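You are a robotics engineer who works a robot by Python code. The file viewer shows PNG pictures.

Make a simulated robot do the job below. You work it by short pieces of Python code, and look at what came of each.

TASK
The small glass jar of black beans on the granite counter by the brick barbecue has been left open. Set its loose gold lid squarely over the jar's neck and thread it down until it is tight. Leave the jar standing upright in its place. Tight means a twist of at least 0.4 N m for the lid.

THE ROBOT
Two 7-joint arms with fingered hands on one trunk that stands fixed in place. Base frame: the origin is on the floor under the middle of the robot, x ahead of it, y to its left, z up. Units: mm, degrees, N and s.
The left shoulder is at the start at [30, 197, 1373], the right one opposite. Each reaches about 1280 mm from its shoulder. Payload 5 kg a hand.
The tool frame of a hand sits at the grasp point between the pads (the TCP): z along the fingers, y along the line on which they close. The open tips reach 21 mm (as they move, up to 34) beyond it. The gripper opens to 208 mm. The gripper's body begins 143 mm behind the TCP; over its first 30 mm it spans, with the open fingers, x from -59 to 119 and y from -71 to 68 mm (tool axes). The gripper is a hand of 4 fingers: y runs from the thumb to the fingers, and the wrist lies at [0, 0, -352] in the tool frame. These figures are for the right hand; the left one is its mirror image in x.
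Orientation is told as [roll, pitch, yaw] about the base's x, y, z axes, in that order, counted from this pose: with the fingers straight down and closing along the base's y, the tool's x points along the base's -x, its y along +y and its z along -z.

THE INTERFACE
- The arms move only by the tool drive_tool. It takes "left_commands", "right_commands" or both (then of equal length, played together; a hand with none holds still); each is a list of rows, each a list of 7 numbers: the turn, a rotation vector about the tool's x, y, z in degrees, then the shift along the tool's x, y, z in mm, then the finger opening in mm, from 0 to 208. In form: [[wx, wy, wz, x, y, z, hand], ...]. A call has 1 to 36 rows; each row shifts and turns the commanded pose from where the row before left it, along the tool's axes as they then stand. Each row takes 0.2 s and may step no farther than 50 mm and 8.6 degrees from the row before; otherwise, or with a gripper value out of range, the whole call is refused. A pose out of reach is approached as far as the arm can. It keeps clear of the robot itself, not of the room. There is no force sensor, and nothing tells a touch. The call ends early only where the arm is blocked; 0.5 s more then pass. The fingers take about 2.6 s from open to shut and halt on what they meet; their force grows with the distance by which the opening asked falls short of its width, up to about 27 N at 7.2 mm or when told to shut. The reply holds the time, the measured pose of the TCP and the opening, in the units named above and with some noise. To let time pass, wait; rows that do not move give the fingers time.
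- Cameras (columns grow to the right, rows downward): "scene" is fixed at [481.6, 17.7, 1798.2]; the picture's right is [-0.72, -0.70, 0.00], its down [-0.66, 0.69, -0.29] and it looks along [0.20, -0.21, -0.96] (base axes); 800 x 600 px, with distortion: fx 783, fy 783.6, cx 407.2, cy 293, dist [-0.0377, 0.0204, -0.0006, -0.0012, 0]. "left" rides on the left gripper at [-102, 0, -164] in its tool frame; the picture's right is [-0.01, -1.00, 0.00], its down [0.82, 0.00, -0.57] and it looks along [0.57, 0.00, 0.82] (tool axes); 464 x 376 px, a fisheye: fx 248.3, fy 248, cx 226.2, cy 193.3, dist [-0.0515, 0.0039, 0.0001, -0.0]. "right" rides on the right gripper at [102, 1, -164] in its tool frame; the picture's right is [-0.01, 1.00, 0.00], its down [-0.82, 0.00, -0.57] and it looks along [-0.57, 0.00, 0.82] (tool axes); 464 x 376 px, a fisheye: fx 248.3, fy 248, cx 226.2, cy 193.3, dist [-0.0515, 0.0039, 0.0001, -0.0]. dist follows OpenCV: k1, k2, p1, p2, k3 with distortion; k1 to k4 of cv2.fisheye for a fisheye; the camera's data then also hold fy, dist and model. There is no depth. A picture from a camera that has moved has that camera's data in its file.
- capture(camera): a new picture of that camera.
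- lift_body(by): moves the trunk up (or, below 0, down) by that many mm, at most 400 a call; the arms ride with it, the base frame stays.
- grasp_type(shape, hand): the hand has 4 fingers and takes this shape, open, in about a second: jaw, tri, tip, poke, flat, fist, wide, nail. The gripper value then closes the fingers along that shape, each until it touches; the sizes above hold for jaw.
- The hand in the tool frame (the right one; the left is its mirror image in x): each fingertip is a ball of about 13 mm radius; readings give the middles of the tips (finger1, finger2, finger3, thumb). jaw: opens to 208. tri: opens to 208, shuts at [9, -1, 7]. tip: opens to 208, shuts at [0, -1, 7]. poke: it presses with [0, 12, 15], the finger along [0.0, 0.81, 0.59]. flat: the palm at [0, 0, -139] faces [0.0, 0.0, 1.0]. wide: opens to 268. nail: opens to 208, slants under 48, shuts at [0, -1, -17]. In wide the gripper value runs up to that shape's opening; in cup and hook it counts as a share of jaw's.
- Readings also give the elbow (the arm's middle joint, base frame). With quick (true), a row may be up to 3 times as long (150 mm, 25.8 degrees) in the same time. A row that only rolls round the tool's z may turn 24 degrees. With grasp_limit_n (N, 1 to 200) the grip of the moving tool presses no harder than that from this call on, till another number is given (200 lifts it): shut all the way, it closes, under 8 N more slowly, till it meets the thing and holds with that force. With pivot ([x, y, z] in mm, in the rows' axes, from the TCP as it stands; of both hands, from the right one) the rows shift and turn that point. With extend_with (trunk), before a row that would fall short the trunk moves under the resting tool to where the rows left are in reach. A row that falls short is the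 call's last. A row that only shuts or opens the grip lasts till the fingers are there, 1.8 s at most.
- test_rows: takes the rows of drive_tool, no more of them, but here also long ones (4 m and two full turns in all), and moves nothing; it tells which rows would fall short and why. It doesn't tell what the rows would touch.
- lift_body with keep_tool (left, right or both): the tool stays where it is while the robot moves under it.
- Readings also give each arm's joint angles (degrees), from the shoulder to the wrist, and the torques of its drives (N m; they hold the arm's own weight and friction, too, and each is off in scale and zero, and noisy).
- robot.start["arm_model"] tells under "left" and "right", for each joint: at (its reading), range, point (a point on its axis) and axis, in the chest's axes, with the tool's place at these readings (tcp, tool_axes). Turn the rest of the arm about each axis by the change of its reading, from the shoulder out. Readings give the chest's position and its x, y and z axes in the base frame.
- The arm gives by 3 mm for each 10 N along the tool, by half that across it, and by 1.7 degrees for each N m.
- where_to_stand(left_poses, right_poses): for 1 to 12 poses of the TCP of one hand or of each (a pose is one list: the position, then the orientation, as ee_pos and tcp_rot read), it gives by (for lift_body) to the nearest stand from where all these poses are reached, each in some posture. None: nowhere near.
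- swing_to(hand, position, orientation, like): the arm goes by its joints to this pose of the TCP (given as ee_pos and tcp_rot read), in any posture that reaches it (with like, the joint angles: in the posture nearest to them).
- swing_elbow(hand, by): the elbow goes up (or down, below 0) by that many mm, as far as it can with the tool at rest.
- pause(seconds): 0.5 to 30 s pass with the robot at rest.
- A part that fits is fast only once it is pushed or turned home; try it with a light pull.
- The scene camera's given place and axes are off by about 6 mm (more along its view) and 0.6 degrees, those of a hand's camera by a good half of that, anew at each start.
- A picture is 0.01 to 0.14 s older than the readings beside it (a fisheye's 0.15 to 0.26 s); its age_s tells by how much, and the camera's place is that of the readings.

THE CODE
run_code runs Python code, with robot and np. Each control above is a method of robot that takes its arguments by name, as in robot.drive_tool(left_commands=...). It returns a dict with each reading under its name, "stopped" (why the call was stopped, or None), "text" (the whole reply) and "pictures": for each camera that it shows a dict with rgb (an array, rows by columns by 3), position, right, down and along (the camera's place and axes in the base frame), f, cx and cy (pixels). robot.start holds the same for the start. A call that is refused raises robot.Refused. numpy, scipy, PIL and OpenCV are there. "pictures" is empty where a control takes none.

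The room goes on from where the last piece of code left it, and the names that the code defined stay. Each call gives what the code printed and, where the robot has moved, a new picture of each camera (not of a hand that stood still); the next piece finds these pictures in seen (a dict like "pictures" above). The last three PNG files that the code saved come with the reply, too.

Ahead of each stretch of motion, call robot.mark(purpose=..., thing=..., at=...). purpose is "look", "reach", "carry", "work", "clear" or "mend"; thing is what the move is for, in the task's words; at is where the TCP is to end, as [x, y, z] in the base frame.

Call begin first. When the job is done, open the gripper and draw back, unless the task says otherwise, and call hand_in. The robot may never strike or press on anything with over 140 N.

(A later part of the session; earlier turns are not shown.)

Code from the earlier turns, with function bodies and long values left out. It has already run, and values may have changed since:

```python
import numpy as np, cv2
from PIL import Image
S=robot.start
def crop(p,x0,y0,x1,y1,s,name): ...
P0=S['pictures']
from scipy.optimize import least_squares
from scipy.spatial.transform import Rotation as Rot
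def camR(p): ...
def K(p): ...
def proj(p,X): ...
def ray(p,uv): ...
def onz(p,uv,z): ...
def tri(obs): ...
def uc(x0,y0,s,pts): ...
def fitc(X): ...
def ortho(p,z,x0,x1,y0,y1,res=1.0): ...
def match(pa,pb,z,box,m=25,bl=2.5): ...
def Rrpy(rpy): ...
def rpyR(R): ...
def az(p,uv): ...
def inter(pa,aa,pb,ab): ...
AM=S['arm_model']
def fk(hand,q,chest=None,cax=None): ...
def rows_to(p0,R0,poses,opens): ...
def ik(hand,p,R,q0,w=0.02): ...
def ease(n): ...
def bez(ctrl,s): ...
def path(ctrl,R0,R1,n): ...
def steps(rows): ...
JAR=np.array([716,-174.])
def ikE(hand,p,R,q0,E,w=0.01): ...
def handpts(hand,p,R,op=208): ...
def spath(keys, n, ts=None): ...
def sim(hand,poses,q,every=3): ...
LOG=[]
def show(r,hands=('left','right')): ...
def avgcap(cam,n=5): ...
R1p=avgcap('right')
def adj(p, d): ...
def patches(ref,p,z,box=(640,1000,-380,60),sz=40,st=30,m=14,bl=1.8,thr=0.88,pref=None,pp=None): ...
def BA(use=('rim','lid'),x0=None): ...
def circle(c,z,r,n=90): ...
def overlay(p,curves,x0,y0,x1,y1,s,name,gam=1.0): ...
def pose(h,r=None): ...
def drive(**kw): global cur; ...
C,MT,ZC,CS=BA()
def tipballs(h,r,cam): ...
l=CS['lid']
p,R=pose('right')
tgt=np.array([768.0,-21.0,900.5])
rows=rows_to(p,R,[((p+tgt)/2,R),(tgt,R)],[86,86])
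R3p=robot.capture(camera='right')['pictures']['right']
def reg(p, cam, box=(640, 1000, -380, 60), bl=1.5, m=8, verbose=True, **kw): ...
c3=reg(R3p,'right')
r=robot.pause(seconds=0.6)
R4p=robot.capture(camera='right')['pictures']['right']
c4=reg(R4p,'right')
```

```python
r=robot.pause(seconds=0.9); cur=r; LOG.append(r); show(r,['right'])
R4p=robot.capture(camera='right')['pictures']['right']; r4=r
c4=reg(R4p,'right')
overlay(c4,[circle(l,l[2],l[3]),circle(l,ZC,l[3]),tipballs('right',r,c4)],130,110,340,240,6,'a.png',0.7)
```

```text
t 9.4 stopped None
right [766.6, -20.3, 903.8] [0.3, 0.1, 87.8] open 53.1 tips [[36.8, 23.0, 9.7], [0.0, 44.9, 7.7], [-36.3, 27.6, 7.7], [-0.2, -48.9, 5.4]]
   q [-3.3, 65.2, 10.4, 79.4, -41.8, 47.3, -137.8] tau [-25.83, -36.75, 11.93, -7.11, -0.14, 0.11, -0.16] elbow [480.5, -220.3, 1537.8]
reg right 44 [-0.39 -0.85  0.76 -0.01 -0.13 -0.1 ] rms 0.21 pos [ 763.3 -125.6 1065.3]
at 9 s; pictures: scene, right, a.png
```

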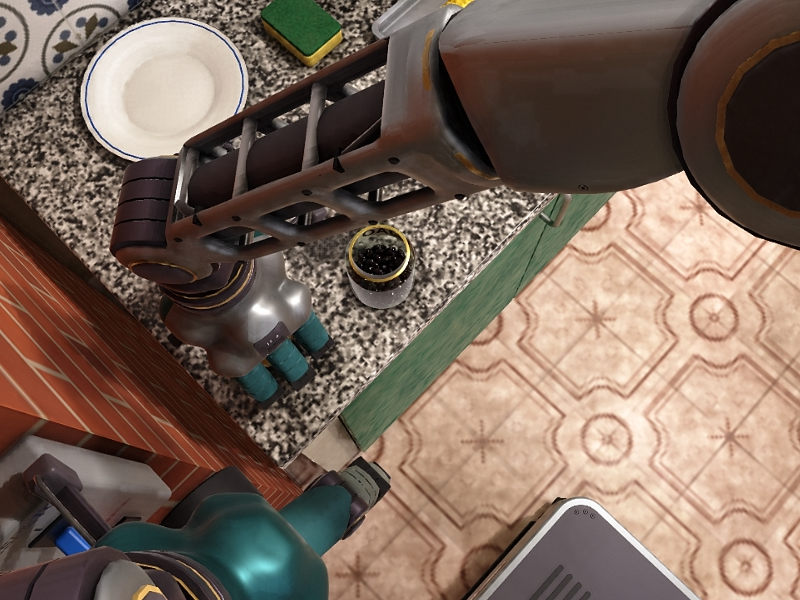

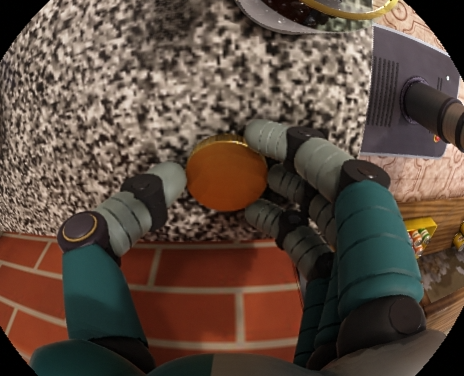

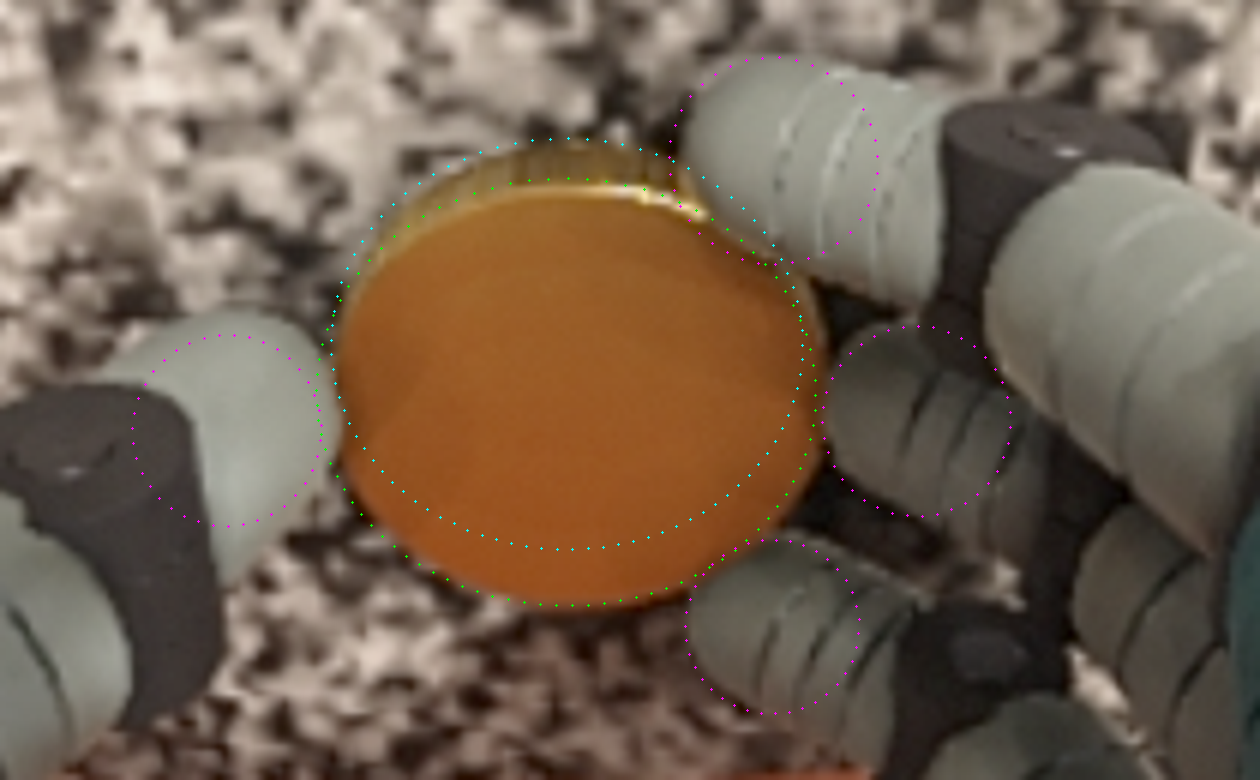

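```python
def seg(a,b,r,n=6): return [np.r_[np.array(a)+(np.array(b)-np.array(a))*t,r] for t in np.linspace(0,1,n)]
def spheres(hand,p,R,op,shape='jaw',q=None):
    sx=-1 if hand=='left' else 1; L=[]
    for x in(-37,0,37):
        o=op/2 if (shape=='jaw' or x==0) else 151
        k=(x,min(o+35,max(o+13,112)),-65)
        L+=seg((x,50,-139),k,18)+seg(k,(x,o+13,8),15)
    k=(0,-min(op/2+38,118),-65); L+=seg((0,-55,-139),k,22)+seg(k,(0,-op/2-15,6),17)
    for x in(-28,28):
        for y in(-38,0,35): L+=seg((x,y,-170),(x,y,-195),36,2)
    L+=seg((sx*102,0,-166),(sx*50,0,-250),24)+seg((0,0,-230),(0,0,-352),55)
    L=np.array(L,float); L[:,:3]=p+L[:,:3]@R.T
    if q is not None:
        pts=fk(hand,q)[2]; L=np.vstack([L,seg(pts[5],pts[3],60,10),seg(pts[3],pts[1],75,10)])
    return L
OBS={'counter':((636,-2000,0),(1300,68,882)),'bbq':((686,120,0),(1300,1200,2200)),'box':((640,128,1115),(690,450,1600)),'switch':((600,160,1130),(650,230,1300)),'crankhub':((605,100,700),(690,320,1010)),'crank':((520,150,785),(690,185,825))}
def clear(L):
    out={}
    for k,(a,b) in OBS.items():
        d=np.linalg.norm(np.maximum(0,np.maximum(np.array(a)-L[:,:3],L[:,:3]-np.array(b))),axis=1)-L[:,3]; out[k]=d.min()
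    rr_=np.maximum(0,np.linalg.norm(L[:,:2]-JAR,axis=1)-38); zz=np.maximum(0,L[:,2]-976); out['jar']=(np.hypot(rr_,zz)-L[:,3]).min()
    return out
def between(A,B): return (np.linalg.norm(A[:,None,:3]-B[None,:,:3],axis=2)-A[:,None,3]-B[None,:,3]).min()
def check(pl,pr,ol,orr,shape='jaw',every=2):
    ql=np.array(cur['left_joint angles']); qr=np.array(cur['right_joint angles'])
    for i,((a,A),(b,B)) in enumerate(zip(pl,pr)):
        ql,e1=ik('left',a,A,ql); qr,e2=ik('right',b,B,qr)
        SL=spheres('left',a,A,ol[i],shape,ql); SR=spheres('right',b,B,orr[i],'jaw',qr); cl=clear(SL); cr=clear(SR)
        if i%every==every-1 or i==len(pl)-1:
            print(i,a.round(),ql.round(),round(e1),'elb',fk('left',ql)[2][3].round(),{k:int(v) for k,v in cl.items() if v<60},'| R',int(qr[6]),{k:int(v) for k,v in cr.items() if v<60},'btw',int(between(SL,SR)))
JAR=np.array([719.0,-174.5])
pr0,Rr0=pose('right'); pl0,Rl0=pose('left'); n=22
PR=path([pr0,pr0+[0,0,130],pr0+[-5,-20,190],np.r_[JAR,1080],np.r_[JAR,1035]],Rr0,Rrpy([0.2,0.1,88]),16); PR+= [PR[-1]]*(n-16)
for yaw,via in ((-28,((565,-10,1085),(0,-30,-25))),(-28,((580,-25,1085),(0,-30,-30))),(-32,((575,-25,1070),(0,-33,-38)))):
    Rg=Rrpy([0,-83,yaw]); g=np.r_[JAR,934]; pre=g-Rg[:,2]*75+[0,0,12]
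    PL=spath([(pl0,(0,0,0)),via,(pre,(0,-81,yaw))],n,[0,0.5,1])
    rl_=rows_to(pl0,Rl0,PL,[208]*n); rr_=rows_to(pr0,Rr0,PR,[0]*n)
    print(yaw,via,steps(rl_),steps(rr_),robot.test_rows(left_commands=rl_,right_commands=rr_)['text'].split('\n')[0])
    check(PL,PR,[208]*n,[66]*n)
```

```text
-28 ((565, -10, 1085), (0, -30, -25)) (np.float64(5.7), np.float64(23.0)) (np.float64(0.0), np.float64(24.9)) every row is in reach
1 [ 538.  118. 1173.] [-18.  20.  -5. 122. -27.  44. 121.] 0 elb [ 223.  289. 1803.] {'bbq': 29, 'box': -7, 'switch': 4} | R -138 {'counter': 33} btw 104
3 [ 540.   97. 1160.] [-20.  20.  -5. 125. -31.  38. 122.] 0 elb [ 224.  281. 1804.] {'bbq': 47, 'box': 20, 'switch': -6} | R -139 {'jar': 59} btw 92
5 [ 543.   70. 1143.] [-23.  21.  -6. 129. -37.  30. 126.] 0 elb [ 227.  269. 1805.] {'box': 19, 'switch': -15} | R -140 {'jar': 59} btw 101
7 [ 549.   39. 1122.] [-30.  24. -12. 133. -49.  19. 134.] 0 elb [ 232.  241. 1807.] {'bbq': 49, 'box': 3, 'switch': -3} | R -142 {} btw 91
9 [ 559.    6. 1098.] [-55.  33. -40. 138. -51.  -5. 138.] 0 elb [ 219.  119. 1808.] {'bbq': 36, 'box': 11, 'switch': 22, 'crankhub': 55} | R -144 {} btw 94
11 [ 573.  -26. 1071.] [-64.  48. -51. 142. -36. -30. 127.] 0 elb [ 224.   -2. 1765.] {'bbq': 49, 'box': 33, 'switch': 47, 'crankhub': 19} | R -146 {} btw 105
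13 [ 591.  -57. 1042.] [-63.  62. -49. 143. -21. -53. 121.] 0 elb [ 257.  -84. 1690.] {'box': 55, 'crankhub': 25} | R -147 {'jar': 48} btw 91
15 [ 610.  -85. 1014.] [-59.  74. -42. 141.  -7. -72. 118.] 0 elb [ 293. -135. 1600.] {'crankhub': 29} | R -147 {'jar': 36} btw 10
17 [ 629. -109.  988.] [-56.  85. -37. 136.   4. -85. 116.] 0 elb [ 320. -159. 1516.] {'counter': 54, 'crankhub': 52} | R -147 {'jar': 36} btw -7
19 [ 644. -128.  968.] [-53.  92. -33. 129.  12. -94. 115.] 0 elb [ 335. -166. 1451.] {'counter': 33} | R -147 {'jar': 36} btw 14
21 [ 653. -140.  955.] [-51.  96. -31. 123.  16. -98. 114.] 0 elb [ 342. -166. 1411.] {'counter': 20} | R -147 {'jar': 36} btw 39
-28 ((580, -25, 1085), (0, -30, -30)) (np.float64(5.7), np.float64(22.4)) (np.float64(0.0), np.float64(24.9)) every row is in reach
1 [ 540.  116. 1173.] [-18.  20.  -5. 122. -27.  44. 120.] 0 elb [ 225.  288. 1803.] {'bbq': 28, 'box': -5, 'switch': 0} | R -138 {'counter': 33} btw 100
3 [ 545.   92. 1160.] [-20.  21.  -4. 124. -31.  38. 121.] 0 elb [ 229.  279. 1803.] {'bbq': 47, 'box': 24, 'switch': -15} | R -139 {'jar': 59} btw 83
5 [ 552.   61. 1143.] [-22.  22.  -5. 127. -36.  30. 122.] 0 elb [ 236.  267. 1802.] {'bbq': 50, 'box': 4, 'switch': -18} | R -140 {'jar': 59} btw 87
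7 [ 562.   27. 1122.] [-27.  25.  -9. 131. -46.  19. 127.] 0 elb [ 244.  243. 1801.] {'bbq': 29, 'box': -8, 'switch': 3} | R -142 {} btw 75
9 [ 573.   -8. 1098.] [-47.  32. -32. 135. -50.  -2. 130.] 0 elb [ 240.  150. 1803.] {'bbq': 34, 'box': 18, 'switch': 26, 'crankhub': 50} | R -144 {} btw 74
11 [ 587.  -41. 1071.] [-57.  44. -44. 139. -37. -27. 120.] 0 elb [ 250.   41. 1771.] {'bbq': 54, 'box': 36, 'switch': 53, 'crankhub': 28} | R -146 {} btw 85
13 [ 603.  -70. 1042.] [-56.  57. -44. 141. -24. -50. 113.] 0 elb [ 288.  -33. 1707.] {'crankhub': 37} | R -147 {'jar': 48} btw 94
15 [ 619.  -94. 1014.] [-52.  69. -38. 139. -11. -70. 110.] 0 elb [ 331.  -83. 1622.] {'crankhub': 37} | R -147 {'jar': 36} btw 71
17 [ 634. -114.  988.] [-49.  80. -33. 135.  -1. -86. 108.] 0 elb [ 361. -110. 1537.] {'counter': 54, 'crankhub': 57} | R -147 {'jar': 36} btw 47
19 [ 646. -130.  968.] [-46.  88. -29. 129.   7. -95. 107.] 0 elb [ 377. -120. 1469.] {'counter': 33} | R -147 {'jar': 36} btw 64
21 [ 653. -140.  955.] [ -44.   92.  -26.  123.   11. -100.  106.] 0 elb [ 384. -123. 1427.] {'counter': 20} | R -147 {'jar': 36} btw 75
-32 ((575, -25, 1070), (0, -33, -38)) (np.float64(5.6), np.float64(22.5)) (np.float64(0.0), np.float64(24.9)) every row is in reach
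1 [ 539.  116. 1171.] [-18.  20.  -5. 122. -27.  43. 120.] 0 elb [ 224.  289. 1803.] {'bbq': 30, 'box': -3, 'switch': 0} | R -138 {'counter': 33} btw 100
3 [ 543.   91. 1155.] [-20.  21.  -4. 126. -32.  36. 119.] 0 elb [ 227.  281. 1803.] {'bbq': 53, 'box': 21, 'switch': -15} | R -139 {'jar': 59} btw 85
5 [ 549.   61. 1134.] [-22.  22.  -5. 130. -39.  26. 120.] 0 elb [ 235.  270. 1802.] {'bbq': 46, 'box': 0, 'switch': -18} | R -140 {'jar': 59} btw 94
7 [ 557.   26. 1110.] [-28.  25. -12. 134. -50.  12. 124.] 0 elb [ 246.  242. 1800.] {'bbq': 25, 'box': -2, 'switch': 3} | R -142 {} btw 83
9 [ 568.   -8. 1084.] [-44.  33. -33. 137. -47. -10. 118.] 0 elb [ 255.  152. 1795.] {'bbq': 41, 'box': 19, 'switch': 22, 'crankhub': 33} | R -144 {} btw 86
11 [ 583.  -41. 1056.] [-46.  43. -38. 140. -38. -33. 107.] 0 elb [ 292.   85. 1760.] {'bbq': 55, 'box': 37, 'crankhub': 23} | R -146 {} btw 99
13 [ 600.  -68. 1030.] [-43.  54. -36. 140. -29. -54. 100.] 0 elb [ 346.   39. 1699.] {'crankhub': 29} | R -147 {'jar': 48} btw 106
15 [ 618.  -92. 1005.] [-38.  65. -32. 138. -21. -73.  96.] 0 elb [ 396.    9. 1620.] {'crankhub': 35} | R -147 {'jar': 36} btw 95
17 [ 634. -111.  983.] [-34.  75. -27. 133. -14. -87.  93.] 0 elb [ 430.   -8. 1542.] {'counter': 48, 'crankhub': 55} | R -147 {'jar': 36} btw 80
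19 [ 647. -126.  966.] [-32.  82. -23. 128.  -9. -97.  92.] 0 elb [ 447.  -17. 1479.] {'counter': 31} | R -147 {'jar': 36} btw 75
21 [ 656. -135.  955.] [ -30.   87.  -21.  123.   -6. -102.   91.] 0 elb [ 453.  -20. 1439.] {'counter': 20} | R -147 {'jar': 36} btw 75
at 9 s; pictures: scene
```

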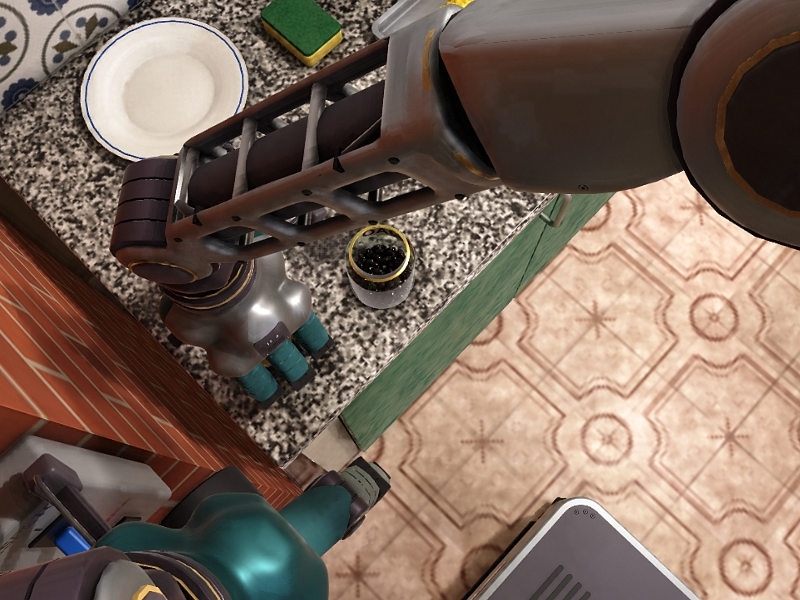

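```python
from scipy.optimize import minimize
def rodr(a,t):
    c,s=np.cos(t),np.sin(t); x,y,z=a; Kx=np.array([[0,-z,y],[z,0,-x],[-y,x,0]]); return np.eye(3)+s*Kx+(1-c)*Kx@Kx
_AM={h:(np.array(AM[h]['point']),np.array(AM[h]['axis'])/np.linalg.norm(AM[h]['axis'],axis=1)[:,None],np.array(AM[h]['at']),np.array(AM[h]['tcp']),np.array(AM[h]['tool_axes']).T) for h in AM}
_c=np.array(S['chest position']); _C=np.array(S['chest axes']).T
def fkj(h,q):
    P,A,at,tcp,TA=_AM[h]; R=_C.copy(); t=_c.copy(); pts=[];ax=[]
    for i in range(7):
        pts.append(R@P[i]+t); ax.append(R@A[i]); Ri=rodr(A[i],np.radians(q[i]-at[i])); t=R@(P[i]-Ri@P[i])+t; R=R@Ri
    return R@tcp+t,R@TA,np.array(pts),np.array(ax)
def ikf(h,p,R,q):
    q=q.copy()
    for it in range(4):
        a,B,pts,ax=fkj(h,q); E=R@B.T; w=0.5*np.array([E[2,1]-E[1,2],E[0,2]-E[2,0],E[1,0]-E[0,1]])
        J=np.vstack([np.cross(ax,a-pts).T,300*ax.T]); e=np.r_[p-a,300*w]
        q+=np.degrees(J.T@np.linalg.solve(J@J.T+25*np.eye(6),e))
    return q,pts
yawL=-30; rollL=4
def RLg(pit,yaw,roll): return Rrpy([0,pit,yaw])@Rot.from_rotvec([0,0,-roll],degrees=True).as_matrix()
Rg=RLg(-83,yawL,rollL); print('finger side dir',Rg[:,1].round(3))
g=np.r_[JAR,933]; pre=g-Rg[:,2]*75+[0,0,12]
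def mkL(v,n=22):
    s=ease(n); ctrl=np.array([np.r_[pl0,0,0,0],v[:6],v[6:12],np.r_[pre,Rot.from_matrix(Rg@Rl0.T).as_rotvec(degrees=True)]])
    return [(a[:3],Rot.from_rotvec(a[3:],degrees=True).as_matrix()@Rl0) for a in bez(ctrl,s)]
qr=np.array(cur['right_joint angles']); SRs=[]
for b,B in PR:
    qr,_=ikf('right',b,B,qr); SRs.append(spheres('right',b,B,66,'jaw',qr)[::2])
def cost(v):
    PL=mkL(v); q=np.array(cur['left_joint angles']); c=0; pp=pl0; Rp=Rl0
    for i,(a,A) in enumerate(PL):
        q1,pts=ikf('left',a,A,q); c+=0.01*np.sum((q1-q)**2); q=q1
        c+=max(0,q[3]-142)**2+max(0,-q[5]-110)**2
        c+=0.004*np.sum((a-pp)**2); pp=a
        SL=spheres('left',a,A,208)
        for k,d in clear(SL).items():
            c+=0.1*max(0,(min(50,8*i) if k!='counter' else 20)-d)**2
        c+=0.05*max(0,60-between(SL[::2],SRs[i]))**2
    return c+0.005*(pts[3][1]-10)**2
v0=np.array([470,20,1150,0,-10,0, 540,-90,1020,-15,-50,-25.])
sc=np.array([30,30,30,10,10,10]*2)
import time; t0=time.time()
res=minimize(lambda u:cost(v0+u*sc),np.zeros(12),method='L-BFGS-B',options={'maxfun':400,'eps':1e-3}); v=v0+res.x*sc
print(v.round(),res.fun,cost(v0),time.time()-t0)
PL=mkL(v); rl_=rows_to(pl0,Rl0,PL,[208]*n); rr_=rows_to(pr0,Rr0,PR,[0]*n)
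print(steps(rl_),steps(rr_),robot.test_rows(left_commands=rl_,right_commands=rr_)['text'].split('\n')[0])
check(PL,PR,[208]*n,[66]*n,every=1)
```

```text
finger side dir [ 0.491  0.868 -0.069]
[ 390. -122. 1043.  -30.  -38.  -38.  639.  -65. 1106.  -18.  -11.  -42.] 66.72815131209524 786.8958114090285 21.78122091293335
(np.float64(6.2), np.float64(27.6)) (np.float64(0.0), np.float64(24.9)) every row is in reach
0 [ 528.  117. 1173.] [-17.  19.  -4. 123. -25.  43. 120.] 0 elb [ 215.  296. 1805.] {'bbq': 38, 'box': -5, 'switch': 14} | R -138 {'counter': 13} btw 114
1 [ 518.   98. 1163.] [-18.  18.  -4. 127. -26.  37. 119.] 0 elb [ 208.  298. 1808.] {'bbq': 58, 'box': 19, 'switch': 18} | R -138 {'counter': 33} btw 109
2 [ 508.   76. 1151.] [-18.  17.  -3. 131. -28.  30. 119.] 0 elb [ 203.  299. 1810.] {'box': 46, 'switch': 21} | R -138 {'counter': 57} btw 108
3 [ 500.   53. 1139.] [-18.  17.  -3. 135. -30.  23. 118.] 0 elb [ 204.  297. 1810.] {'switch': 22} | R -139 {'jar': 59} btw 116
4 [ 493.   30. 1127.] [-19.  18.  -3. 138. -32.  16. 118.] 0 elb [ 210.  292. 1809.] {'switch': 33} | R -140 {'jar': 57} btw 129
5 [ 490.    7. 1116.] [-21.  20.  -5. 141. -35.   9. 118.] 0 elb [ 220.  281. 1806.] {'switch': 44} | R -140 {'jar': 59} btw 129
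6 [ 492.  -13. 1106.] [-23.  22.  -8. 142. -37.   2. 117.] 0 elb [ 233.  266. 1803.] {'switch': 57} | R -141 {} btw 115
7 [ 497.  -32. 1096.] [-25.  25. -11. 142. -38.  -4. 115.] 0 elb [ 249.  250. 1798.] {} | R -142 {} btw 104
8 [ 506.  -47. 1088.] [-26.  27. -12. 142. -39.  -9. 112.] 0 elb [ 265.  236. 1790.] {} | R -143 {} btw 95
9 [ 519.  -60. 1080.] [-27.  30. -13. 141. -39. -13. 110.] 0 elb [ 281.  222. 1782.] {'crankhub': 59} | R -144 {} btw 86
10 [ 535.  -71. 1073.] [-27.  33. -15. 140. -38. -17. 108.] 0 elb [ 296.  208. 1773.] {'crankhub': 57} | R -145 {} btw 80
11 [ 552.  -79. 1065.] [-28.  36. -16. 139. -37. -22. 106.] 0 elb [ 310.  193. 1763.] {'crankhub': 56} | R -146 {} btw 78
12 [ 570.  -87. 1057.] [-29.  39. -18. 138. -35. -27. 103.] 0 elb [ 326.  175. 1751.] {'crankhub': 56} | R -147 {'jar': 55} btw 79
13 [ 588.  -93. 1048.] [-30.  42. -20. 137. -31. -34. 100.] 0 elb [ 342.  155. 1736.] {'crankhub': 52} | R -147 {'jar': 48} btw 82
14 [ 604.  -98. 1038.] [-30.  47. -21. 137. -27. -42.  97.] 0 elb [ 361.  134. 1715.] {'crankhub': 49} | R -147 {'jar': 41} btw 83
15 [ 618. -104. 1026.] [-30.  52. -21. 137. -23. -51.  94.] 0 elb [ 384.  113. 1687.] {'crankhub': 49} | R -147 {'jar': 36} btw 81
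16 [ 630. -110. 1014.] [-29.  57. -20. 136. -19. -61.  92.] 0 elb [ 409.   93. 1650.] {'crankhub': 53} | R -147 {'jar': 36} btw 70
17 [ 640. -116. 1000.] [-27.  64. -19. 135. -16. -72.  90.] 0 elb [ 433.   75. 1604.] {'counter': 56, 'crankhub': 59} | R -147 {'jar': 36} btw 63
18 [ 646. -122.  987.] [-26.  70. -17. 132. -13. -82.  88.] 0 elb [ 453.   61. 1553.] {'counter': 43} | R -147 {'jar': 36} btw 59
19 [ 651. -128.  974.] [-24.  77. -15. 129. -11. -91.  87.] 0 elb [ 468.   50. 1502.] {'counter': 30} | R -147 {'jar': 36} btw 60
20 [ 653. -133.  963.] [-23.  82. -14. 126. -10. -98.  86.] 0 elb [ 476.   42. 1457.] {'counter': 19} | R -147 {'jar': 36} btw 65
21 [ 655. -137.  954.] [ -22.   86.  -13.  122.   -9. -103.   85.] 0 elb [ 479.   36. 1422.] {'counter': 11} | R -147 {'jar': 36} btw 70
at 9 s; pictures: scene
```

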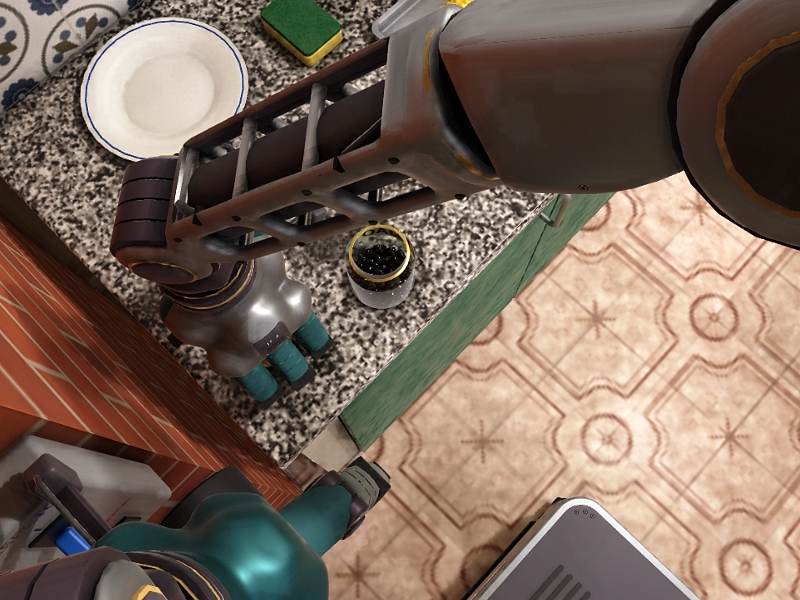

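```python
robot.mark(purpose='carry',thing='gold lid',at=[719,-174.5,985])
r=drive(right_commands=[[0,0,0,0,0,-8,0],[0,0,0,0,0,-16,0],[0,0,0,0,0,-20,0],[0,0,0,0,0,-12,0]])
R5p=robot.capture(camera='right')['pictures']['right']; r5=r
c5=reg(R5p,'right')
def toolcirc(h,r,c,z,rad):
    p,R=pose(h,r); return p+circle(c,z,rad)@R.T
a4=adj(R4p,MT['right']); a5=adj(R5p,MT['right'])
overlay(a4,[toolcirc('right',r4,(-1,-0.8),8,33.8),toolcirc('right',r4,(-1,-0.8),21.5,33.8)],160,110,300,230,8,'a.png',0.7)
overlay(a5,[toolcirc('right',r5,(-1,-0.8),8,33.8),toolcirc('right',r5,(-1,-0.8),21.5,33.8)],160,110,300,230,8,'b.png',0.7)
```

```text
t 10.8 stopped None
right [768.1, -21.9, 956.7] [0.3, 0.1, 87.8] open 50.8 tips [[36.6, 21.6, 7.2], [0.3, 43.8, 8.0], [-37.1, 26.0, 7.4], [0.6, -45.0, 4.8]]
   q [-3.7, 60.9, 11.8, 80.9, -40.6, 50.5, -138.3] tau [-26.1, -37.6, 13.69, -8.78, 0.15, 0.51, -0.3] elbow [466.8, -233.5, 1569.1]
reg right 54 [ 0.78  0.45 -1.8  -0.19 -0.29 -0.13] rms 0.24 pos [ 762.7 -125.9 1119.2]
at 11 s; pictures: scene, right, a.png, b.png
```

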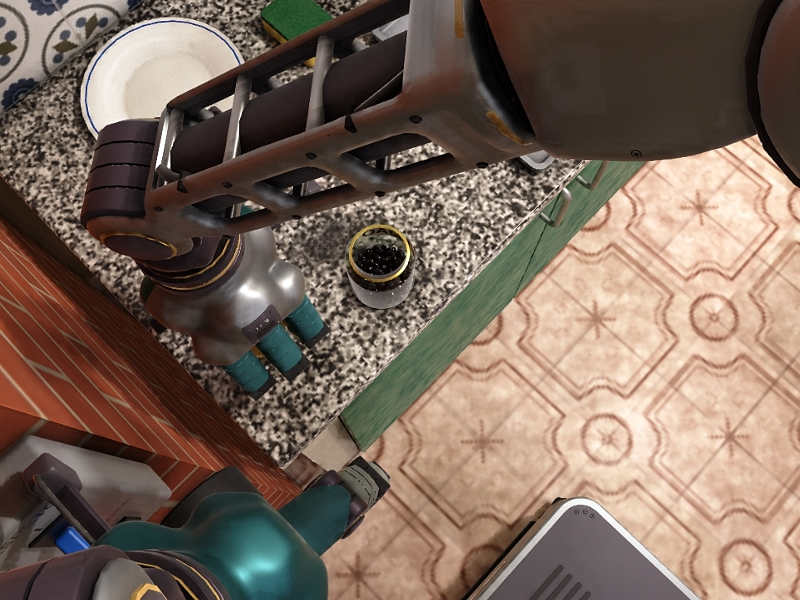

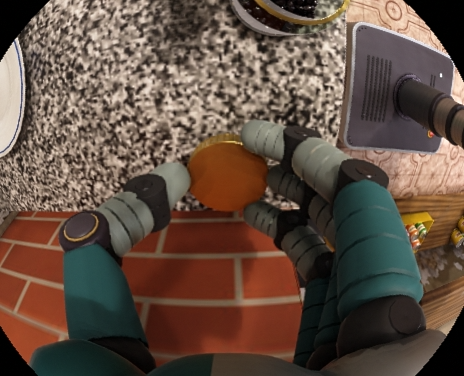

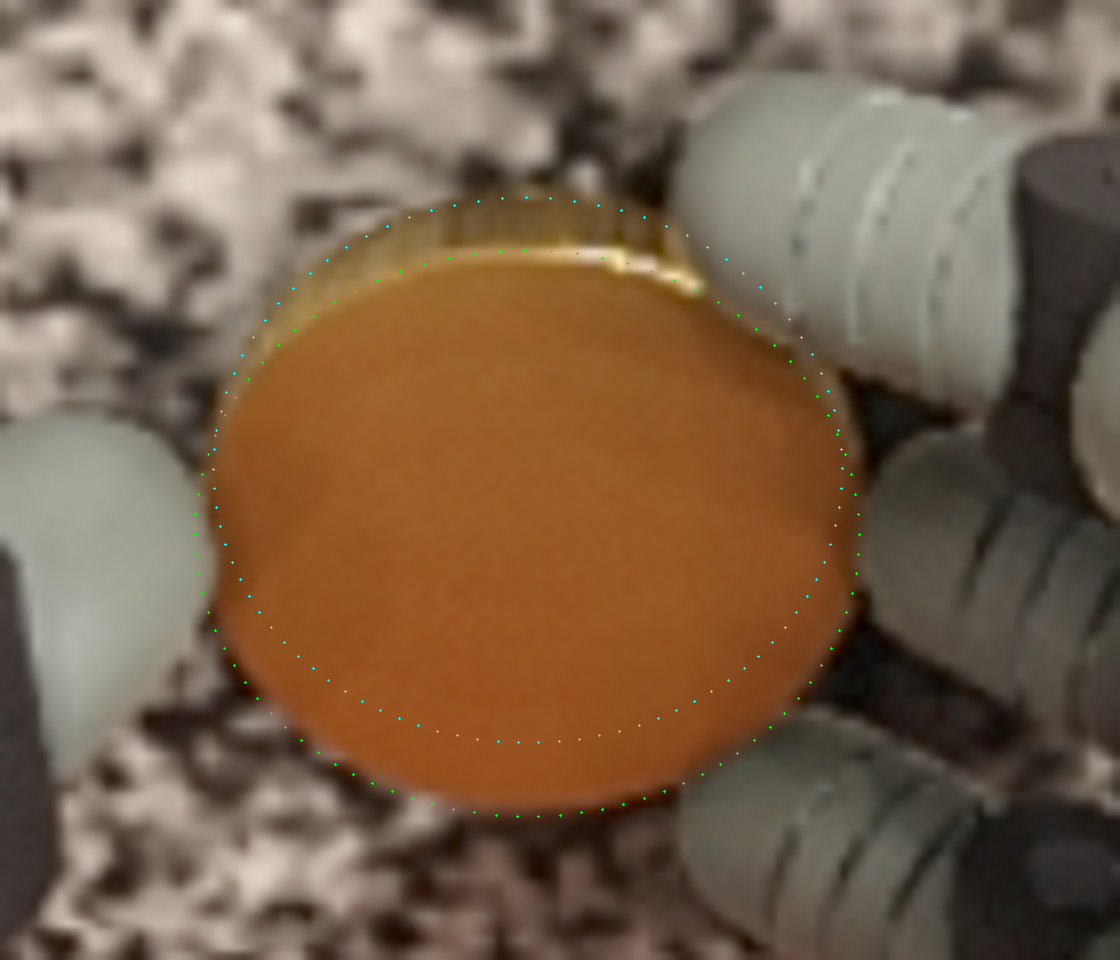

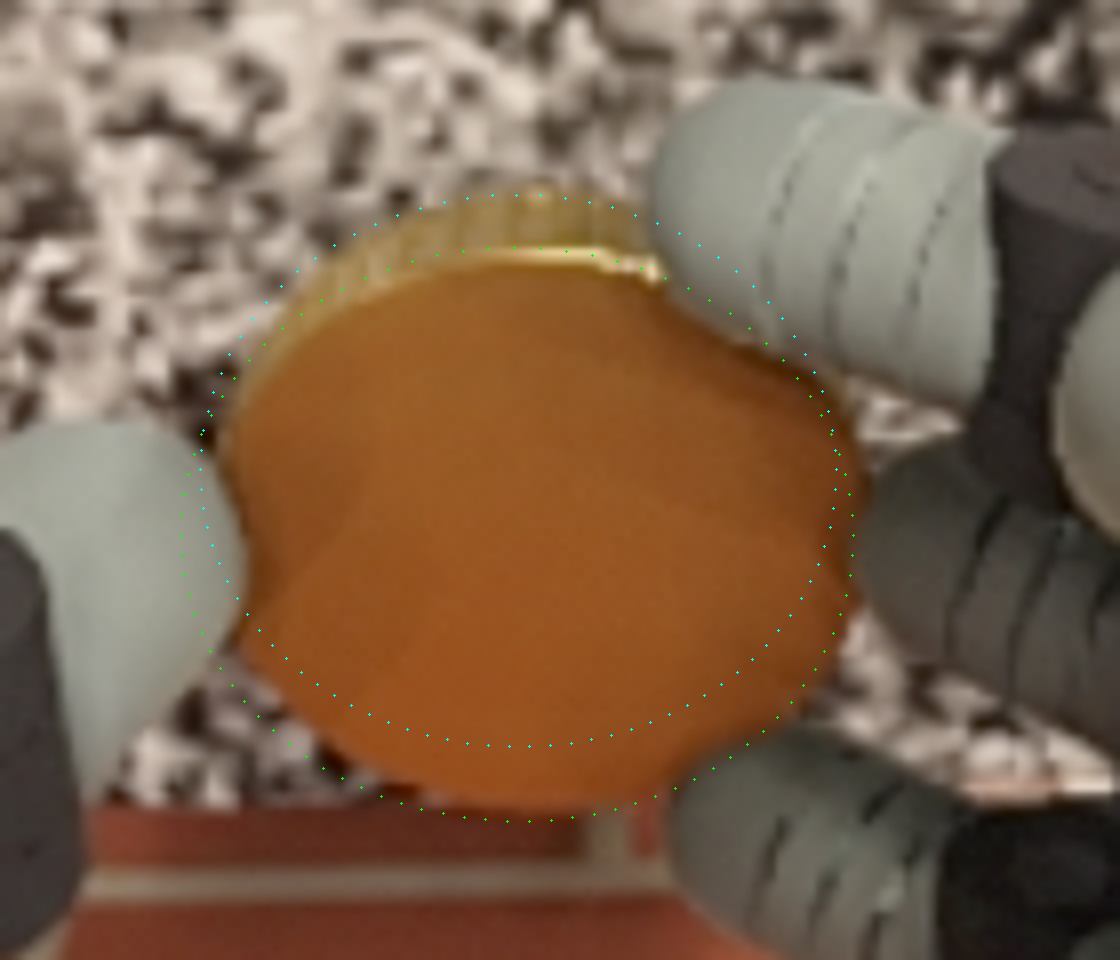

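```python
r=robot.pause(seconds=0.8); cur=r; LOG.append(r); show(r,['right'])
R6p=robot.capture(camera='right')['pictures']['right']; r6=r
def camtool(h):
    # camera fixed in the tool frame (from the mean of all readings), with mount correction
    L=[]
    for rr0,pp in ((S,P0[h]),(r4,R4p),(r5,R5p),(r6,R6p),(LOG[0],R1p)) if h=='right' else ((S,P0[h]),):
        p,R=pose(h,rr0); L.append(np.r_[R.T@(pp['position']-p),R.T@pp['right'],R.T@pp['down'],R.T@pp['along']])
    print(np.round(L,3)); m=np.mean(L,0); q=dict(P0[h]); q['position'],q['right'],q['down'],q['along']=m.reshape(4,3); return q
CT=adj(camtool('right'),MT['right'])
ims=[]
for pp in (R4p,R5p,R6p):
    q=dict(CT); q['rgb']=pp['rgb']; overlay(q,[circle((-1,0),8,33.8),circle((-1,0),21.5,33.8)],170,120,285,220,6,'t.png',0.7); ims.append(np.array(Image.open('t.png')))
Image.fromarray(np.hstack(ims)).save('a.png')
```

```text
t 11.6 stopped None
right [768.2, -22.1, 956.9] [0.3, 0.1, 87.8] open 50.8 tips [[36.6, 21.6, 7.2], [0.3, 43.8, 8.0], [-37.1, 26.0, 7.4], [0.6, -45.0, 4.8]]
   q [-3.7, 60.9, 11.8, 80.8, -40.6, 50.5, -138.4] tau [-27.61, -38.54, 13.86, -9.57, 0.04, 0.28, -0.09] elbow [466.8, -233.5, 1569.1]
[[ 1.01800e+02  3.63000e-01 -1.63200e+02 -6.00000e-03  1.00000e+00
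  -2.00000e-03 -8.21000e-01 -6.00000e-03 -5.71000e-01 -5.71000e-01
  -2.00000e-03  8.21000e-01]
 [ 1.02833e+02  1.20000e-01 -1.63622e+02 -5.00000e-03  1.00000e+00
   0.00000e+00 -8.21000e-01 -4.00000e-03 -5.71000e-01 -5.72000e-01
  -3.00000e-03  8.21000e-01]
 [ 1.01166e+02  1.07500e+00 -1.61820e+02 -4.00000e-03  1.00000e+00
   0.00000e+00 -8.22000e-01 -3.00000e-03 -5.69000e-01 -5.69000e-01
  -2.00000e-03  8.22000e-01]
 [ 1.01066e+02  1.07900e+00 -1.61820e+02 -4.00000e-03  1.00000e+00
   0.00000e+00 -8.23000e-01 -3.00000e-03 -5.69000e-01 -5.69000e-01
  -2.00000e-03  8.23000e-01]
 [ 1.02944e+02 -6.51000e-01 -1.62819e+02 -8.00000e-03  1.00000e+00
   2.00000e-03 -8.21000e-01 -6.00000e-03 -5.71000e-01 -5.71000e-01
  -6.00000e-03  8.21000e-01]]
at 12 s; pictures: scene, t.png
```

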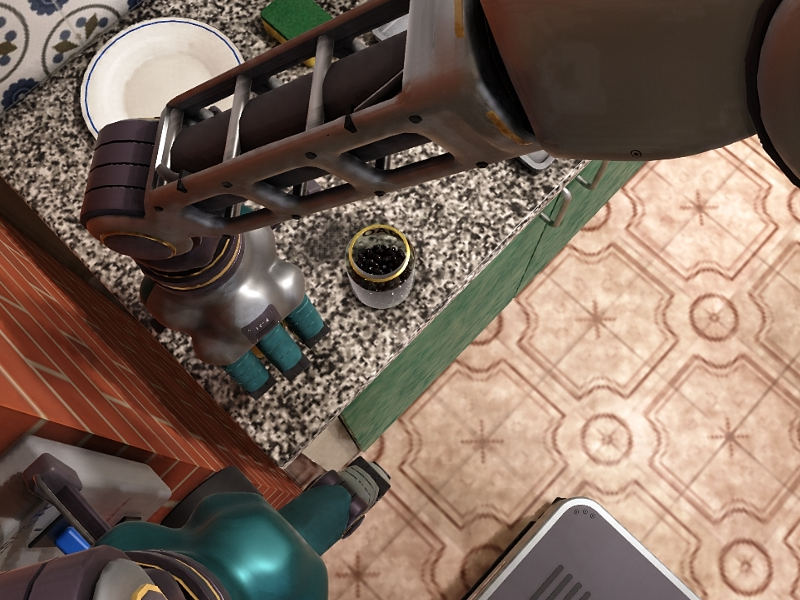

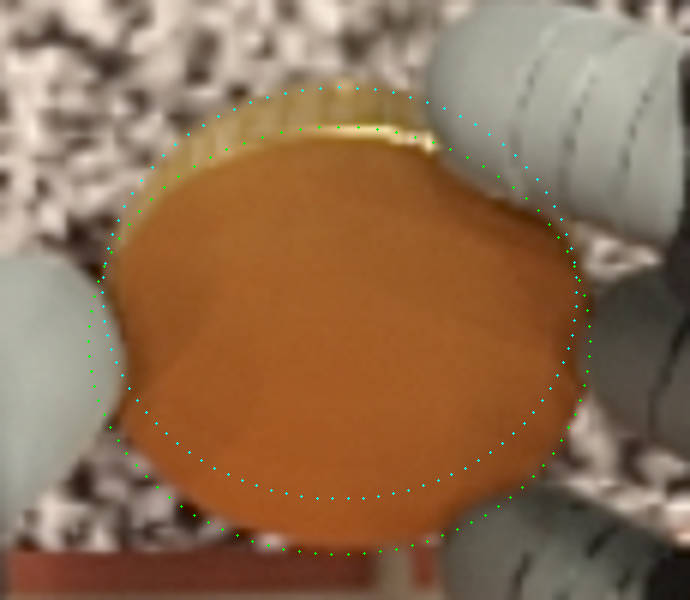

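```python
def g32(p): return cv2.cvtColor(p['rgb'],cv2.COLOR_RGB2GRAY).astype(np.float32)
print('diff lid region',np.abs(cv2.GaussianBlur(g32(R5p)-g32(R6p),(0,0),1))[125:215,180:275].max())
pr0,Rr0=pose('right'); pl0,Rl0=pose('left'); n=22
Rg=RLg(-83,-30,-4); print('finger side dir',Rg[:,1].round(3))
g=np.r_[JAR,933]; pre=g-Rg[:,2]*75+[0,0,14]
PR=path([pr0,pr0+[0,0,70],pr0+[-10,-40,115],np.r_[JAR+[5,15],1070],np.r_[JAR,1032]],Rr0,Rrpy([0.3,0.1,88]),16); PR+= [PR[-1]]*(n-16)
qr=np.array(cur['right_joint angles']); SRs=[]
for b,B in PR:
    qr,_=ikf('right',b,B,qr); SRs.append(spheres('right',b,B,66,'jaw',qr)[::2])
v0=np.array([420,-90,1070,-22,-30,-28, 610,-85,1070,-16,-30,-35.])
res=minimize(lambda u:cost(v0+u*sc)+0.5*np.sum(u**2),np.zeros(12),method='L-BFGS-B',options={'maxfun':350,'eps':1e-3}); v=v0+res.x*sc
print(v.round(),res.fun,cost(v0))
PL=mkL(v); rl_=rows_to(pl0,Rl0,PL,[208]*n); rr_=rows_to(pr0,Rr0,PR,[0]*n)
print(steps(rl_),steps(rr_),robot.test_rows(left_commands=rl_,right_commands=rr_)['text'].split('\n')[0])
check(PL,PR,[208]*n,[66]*n,every=1)
print([b.round().tolist() for b,B in PR[:16]])
```

```text
diff lid region 53.750797
finger side dir [0.506 0.86  0.069]
[ 398. -111. 1068.  -29.  -31.  -34.  619.  -80. 1077.  -24.  -21.  -36.] 61.80612157384822 185.20469064590324
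(np.float64(5.7), np.float64(26.6)) (np.float64(0.0), np.float64(19.8)) every row is in reach
0 [ 529.  118. 1174.] [-17.  19.  -4. 123. -25.  44. 120.] 0 elb [ 216.  296. 1805.] {'bbq': 36, 'box': -7, 'switch': 14} | R -139 {'counter': 59} btw 113
1 [ 519.   99. 1166.] [-17.  18.  -4. 126. -25.  39. 119.] 0 elb [ 209.  298. 1807.] {'bbq': 54, 'box': 15, 'switch': 18} | R -139 {} btw 112
2 [ 510.   78. 1156.] [-17.  17.  -3. 130. -26.  32. 118.] 0 elb [ 204.  300. 1809.] {'box': 40, 'switch': 21} | R -139 {} btw 114
3 [ 501.   55. 1145.] [-17.  17.  -2. 134. -27.  26. 117.] 0 elb [ 204.  300. 1809.] {'switch': 23} | R -139 {'jar': 58} btw 122
4 [ 495.   32. 1134.] [-17.  18.  -2. 137. -28.  19. 116.] 0 elb [ 208.  298. 1808.] {'switch': 31} | R -140 {'jar': 56} btw 132
5 [ 492.   10. 1123.] [-18.  19.  -2. 139. -30.  12. 115.] 0 elb [ 218.  292. 1805.] {'switch': 42} | R -141 {'jar': 55} btw 140
6 [ 492.  -11. 1112.] [-19.  21.  -4. 141. -32.   5. 114.] 0 elb [ 231.  282. 1801.] {'switch': 54} | R -141 {'jar': 54} btw 124
7 [ 497.  -30. 1101.] [-21.  24.  -6. 142. -33.  -2. 112.] 0 elb [ 247.  267. 1796.] {} | R -142 {'jar': 55} btw 112
8 [ 505.  -46. 1091.] [-23.  27.  -9. 142. -34.  -9. 110.] 0 elb [ 265.  250. 1789.] {} | R -143 {'jar': 57} btw 102
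9 [ 516.  -61. 1081.] [-24.  30. -11. 142. -33. -15. 107.] 0 elb [ 284.  233. 1780.] {} | R -144 {'jar': 58} btw 93
10 [ 530.  -72. 1071.] [-25.  33. -13. 141. -32. -21. 104.] 0 elb [ 302.  215. 1769.] {} | R -145 {'jar': 57} btw 84
11 [ 547.  -82. 1061.] [-26.  37. -15. 141. -31. -27. 101.] 0 elb [ 321.  196. 1755.] {'crankhub': 58} | R -146 {'jar': 54} btw 79
12 [ 564.  -90. 1051.] [-27.  41. -16. 140. -28. -34.  98.] 0 elb [ 340.  176. 1740.] {'crankhub': 54} | R -146 {'jar': 49} btw 76
13 [ 581.  -97. 1041.] [-27.  45. -17. 140. -26. -41.  94.] 0 elb [ 360.  155. 1720.] {'crankhub': 49} | R -147 {'jar': 43} btw 77
14 [ 597. -103. 1030.] [-28.  50. -18. 139. -23. -50.  91.] 0 elb [ 381.  134. 1694.] {'crankhub': 49} | R -147 {'jar': 38} btw 78
15 [ 612. -109. 1018.] [-27.  55. -18. 138. -19. -59.  88.] 0 elb [ 404.  113. 1662.] {'crankhub': 52} | R -147 {'jar': 33} btw 80
16 [ 624. -115. 1006.] [-26.  61. -17. 137. -17. -68.  86.] 0 elb [ 426.   93. 1624.] {'crankhub': 58} | R -147 {'jar': 33} btw 79
17 [ 635. -120.  994.] [-26.  67. -16. 135. -14. -77.  83.] 0 elb [ 445.   75. 1580.] {'counter': 58} | R -147 {'jar': 33} btw 73
18 [ 643. -125.  983.] [-24.  72. -15. 132. -12. -86.  81.] 0 elb [ 461.   60. 1535.] {'counter': 49} | R -147 {'jar': 33} btw 70
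19 [ 648. -130.  972.] [-23.  78. -14. 129. -11. -93.  79.] 0 elb [ 471.   49. 1491.] {'counter': 41} | R -147 {'jar': 33} btw 71
20 [ 652. -134.  963.] [-23.  83. -14. 125. -10. -99.  78.] 0 elb [ 476.   40. 1453.] {'counter': 34} | R -147 {'jar': 33} btw 74
21 [ 655. -137.  956.] [ -22.   86.  -13.  122.   -9. -103.   77.] 0 elb [ 478.   34. 1424.] {'counter': 29} | R -147 {'jar': 33} btw 75
[[768.0, -22.0, 965.0], [768.0, -23.0, 976.0], [767.0, -26.0, 990.0], [766.0, -31.0, 1004.0], [763.0, -39.0, 1018.0], [760.0, -50.0, 1031.0], [756.0, -64.0, 1042.0], [750.0, -81.0, 1050.0], [744.0, -99.0, 1056.0], [738.0, -118.0, 1057.0], [733.0, -135.0, 1056.0], [728.0, -149.0, 1053.0], [724.0, -160.0, 1048.0], [721.0, -168.0, 1042.0], [720.0, -172.0, 1036.0], [719.0, -174.0, 1032.0]]
at 12 s; pictures: scene
```

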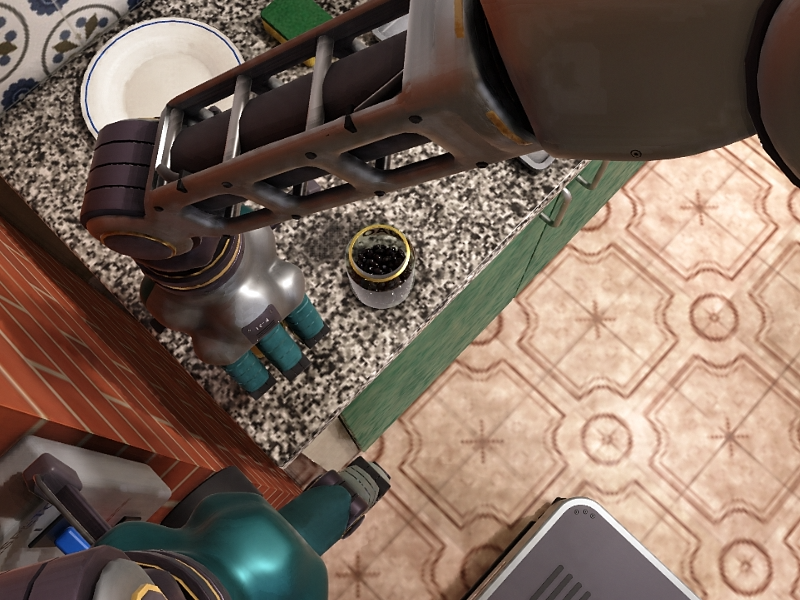

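```python
d=np.clip(128+3*(g32(R5p)-g32(R6p)),0,255).astype(np.uint8); d2=np.clip(128+3*(g32(R4p)-g32(R6p)),0,255).astype(np.uint8)
Image.fromarray(np.hstack([cv2.resize(x[110:235,150:310],None,fx=5,fy=5,interpolation=cv2.INTER_CUBIC) for x in (d,d2)])).save('d.png')
```

```text
at 12 s; pictures: d.png
```

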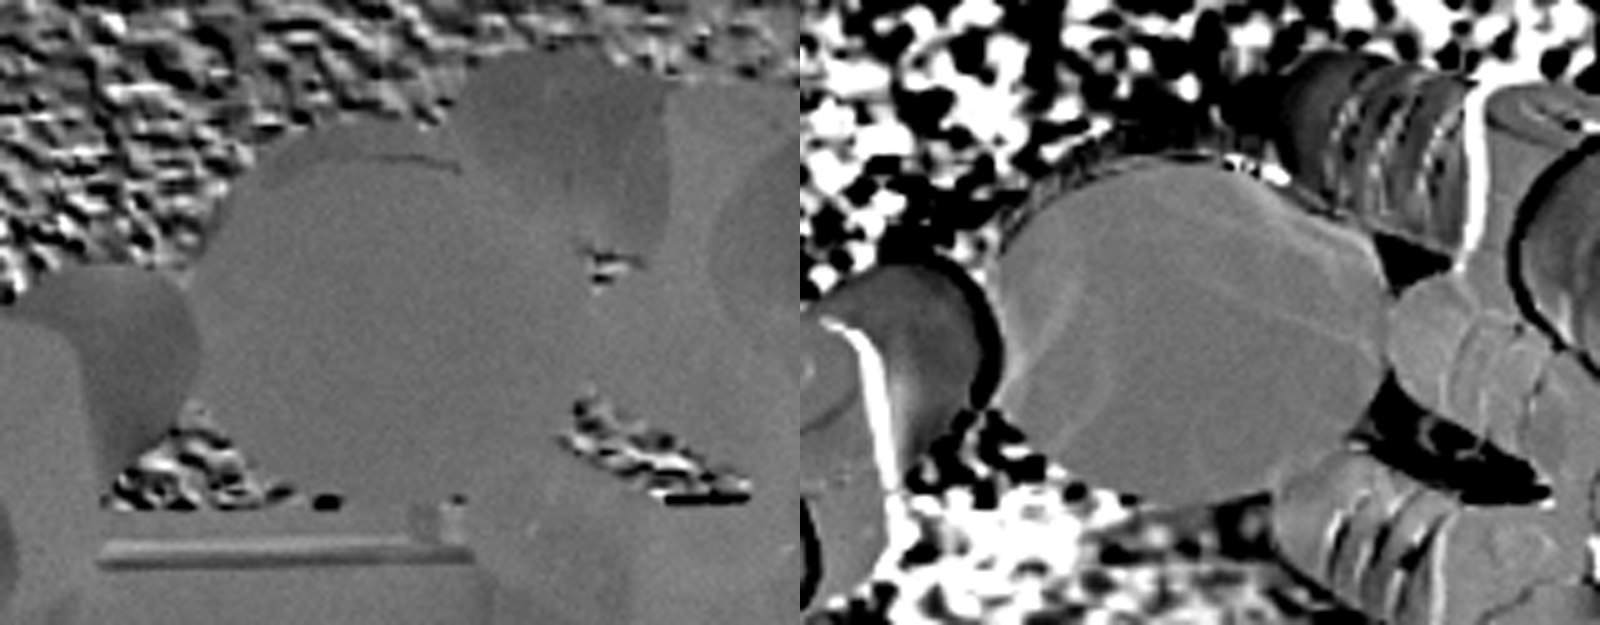

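View /workdir/runs/start0/a.png

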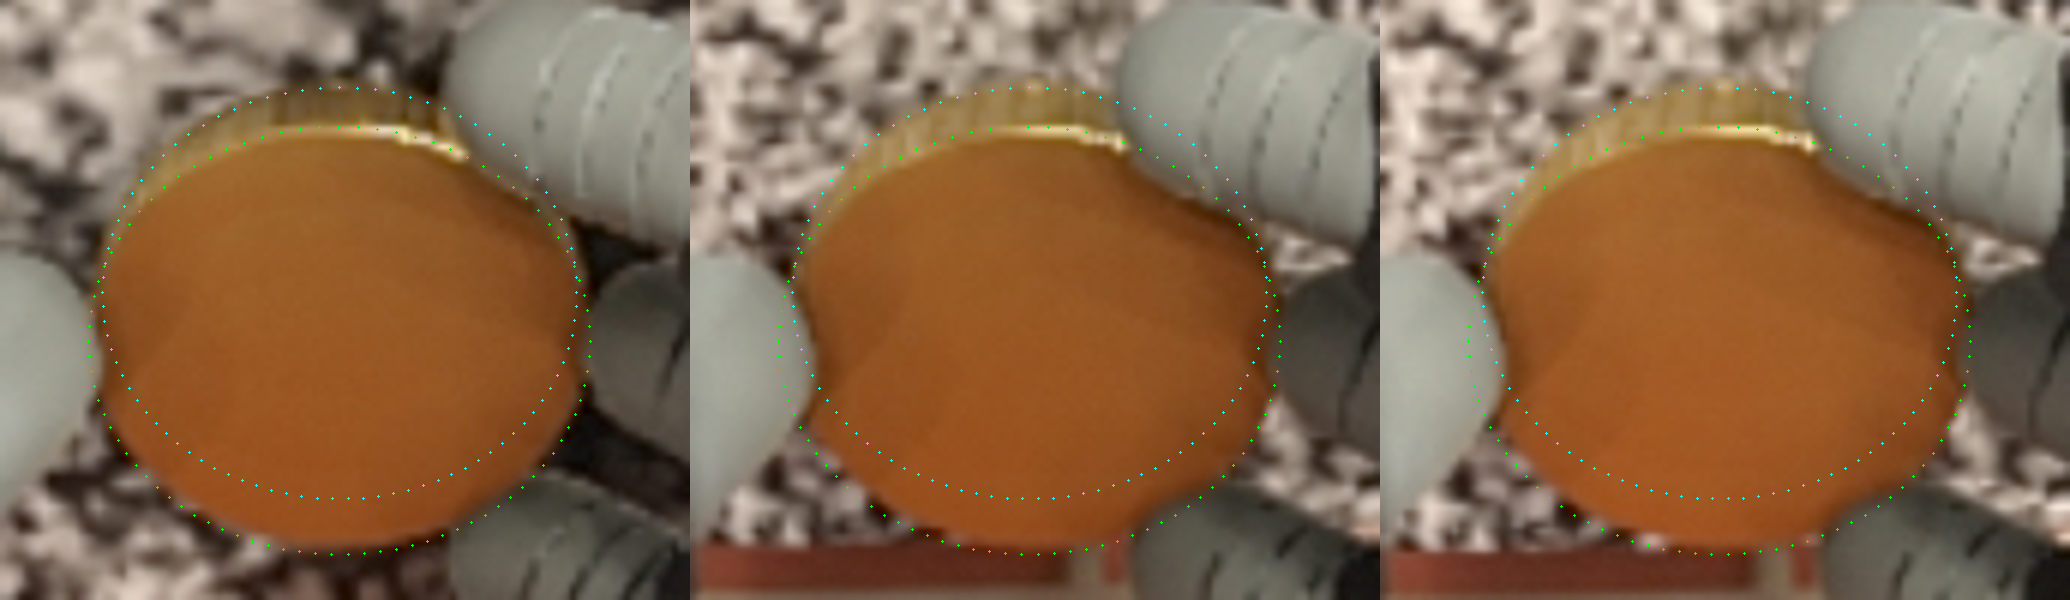

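```python
robot.mark(purpose='carry',thing='gold lid (left hand reaches to hold the jar)',at=[719,-174.5,1032])
r=drive(left_commands=rl_,right_commands=rr_)
print(rpyR(Rg),pre)
```

```text
t 17.1 stopped None
left [654.7, -137.3, 956.7] [29.4, -81.7, -59.5] open 207.9 tips [[-36.8, 117.1, 7.7], [0.1, 116.3, 8.1], [36.6, 117.3, 7.3], [0.2, -119.6, 5.8]]
   q [-24.7, 86.1, -14.9, 123.6, -6.6, -104.1, 79.8] tau [-16.24, -42.3, 1.6, 0.3, -0.6, -5.32, -0.14] elbow [471.0, 16.2, 1430.4]
right [718.9, -172.8, 1033.5] [0.3, 0.0, 88.4] open 17.6 tips [[36.6, 12.0, 8.4], [-0.1, 28.2, 7.8], [-37.4, 13.7, 7.9], [0.9, -28.4, 6.3]]
   q [6.5, 44.9, 12.5, 94.9, -39.6, 49.3, -147.2] tau [-25.11, -34.53, 13.76, -7.83, -0.33, 0.23, -0.13] elbow [395.1, -332.8, 1651.4]
[ 29.6018116  -81.94268729 -59.84656112] [ 654.53223637 -137.27951931  956.14020076]
at 17 s; pictures: scene, right, left
```

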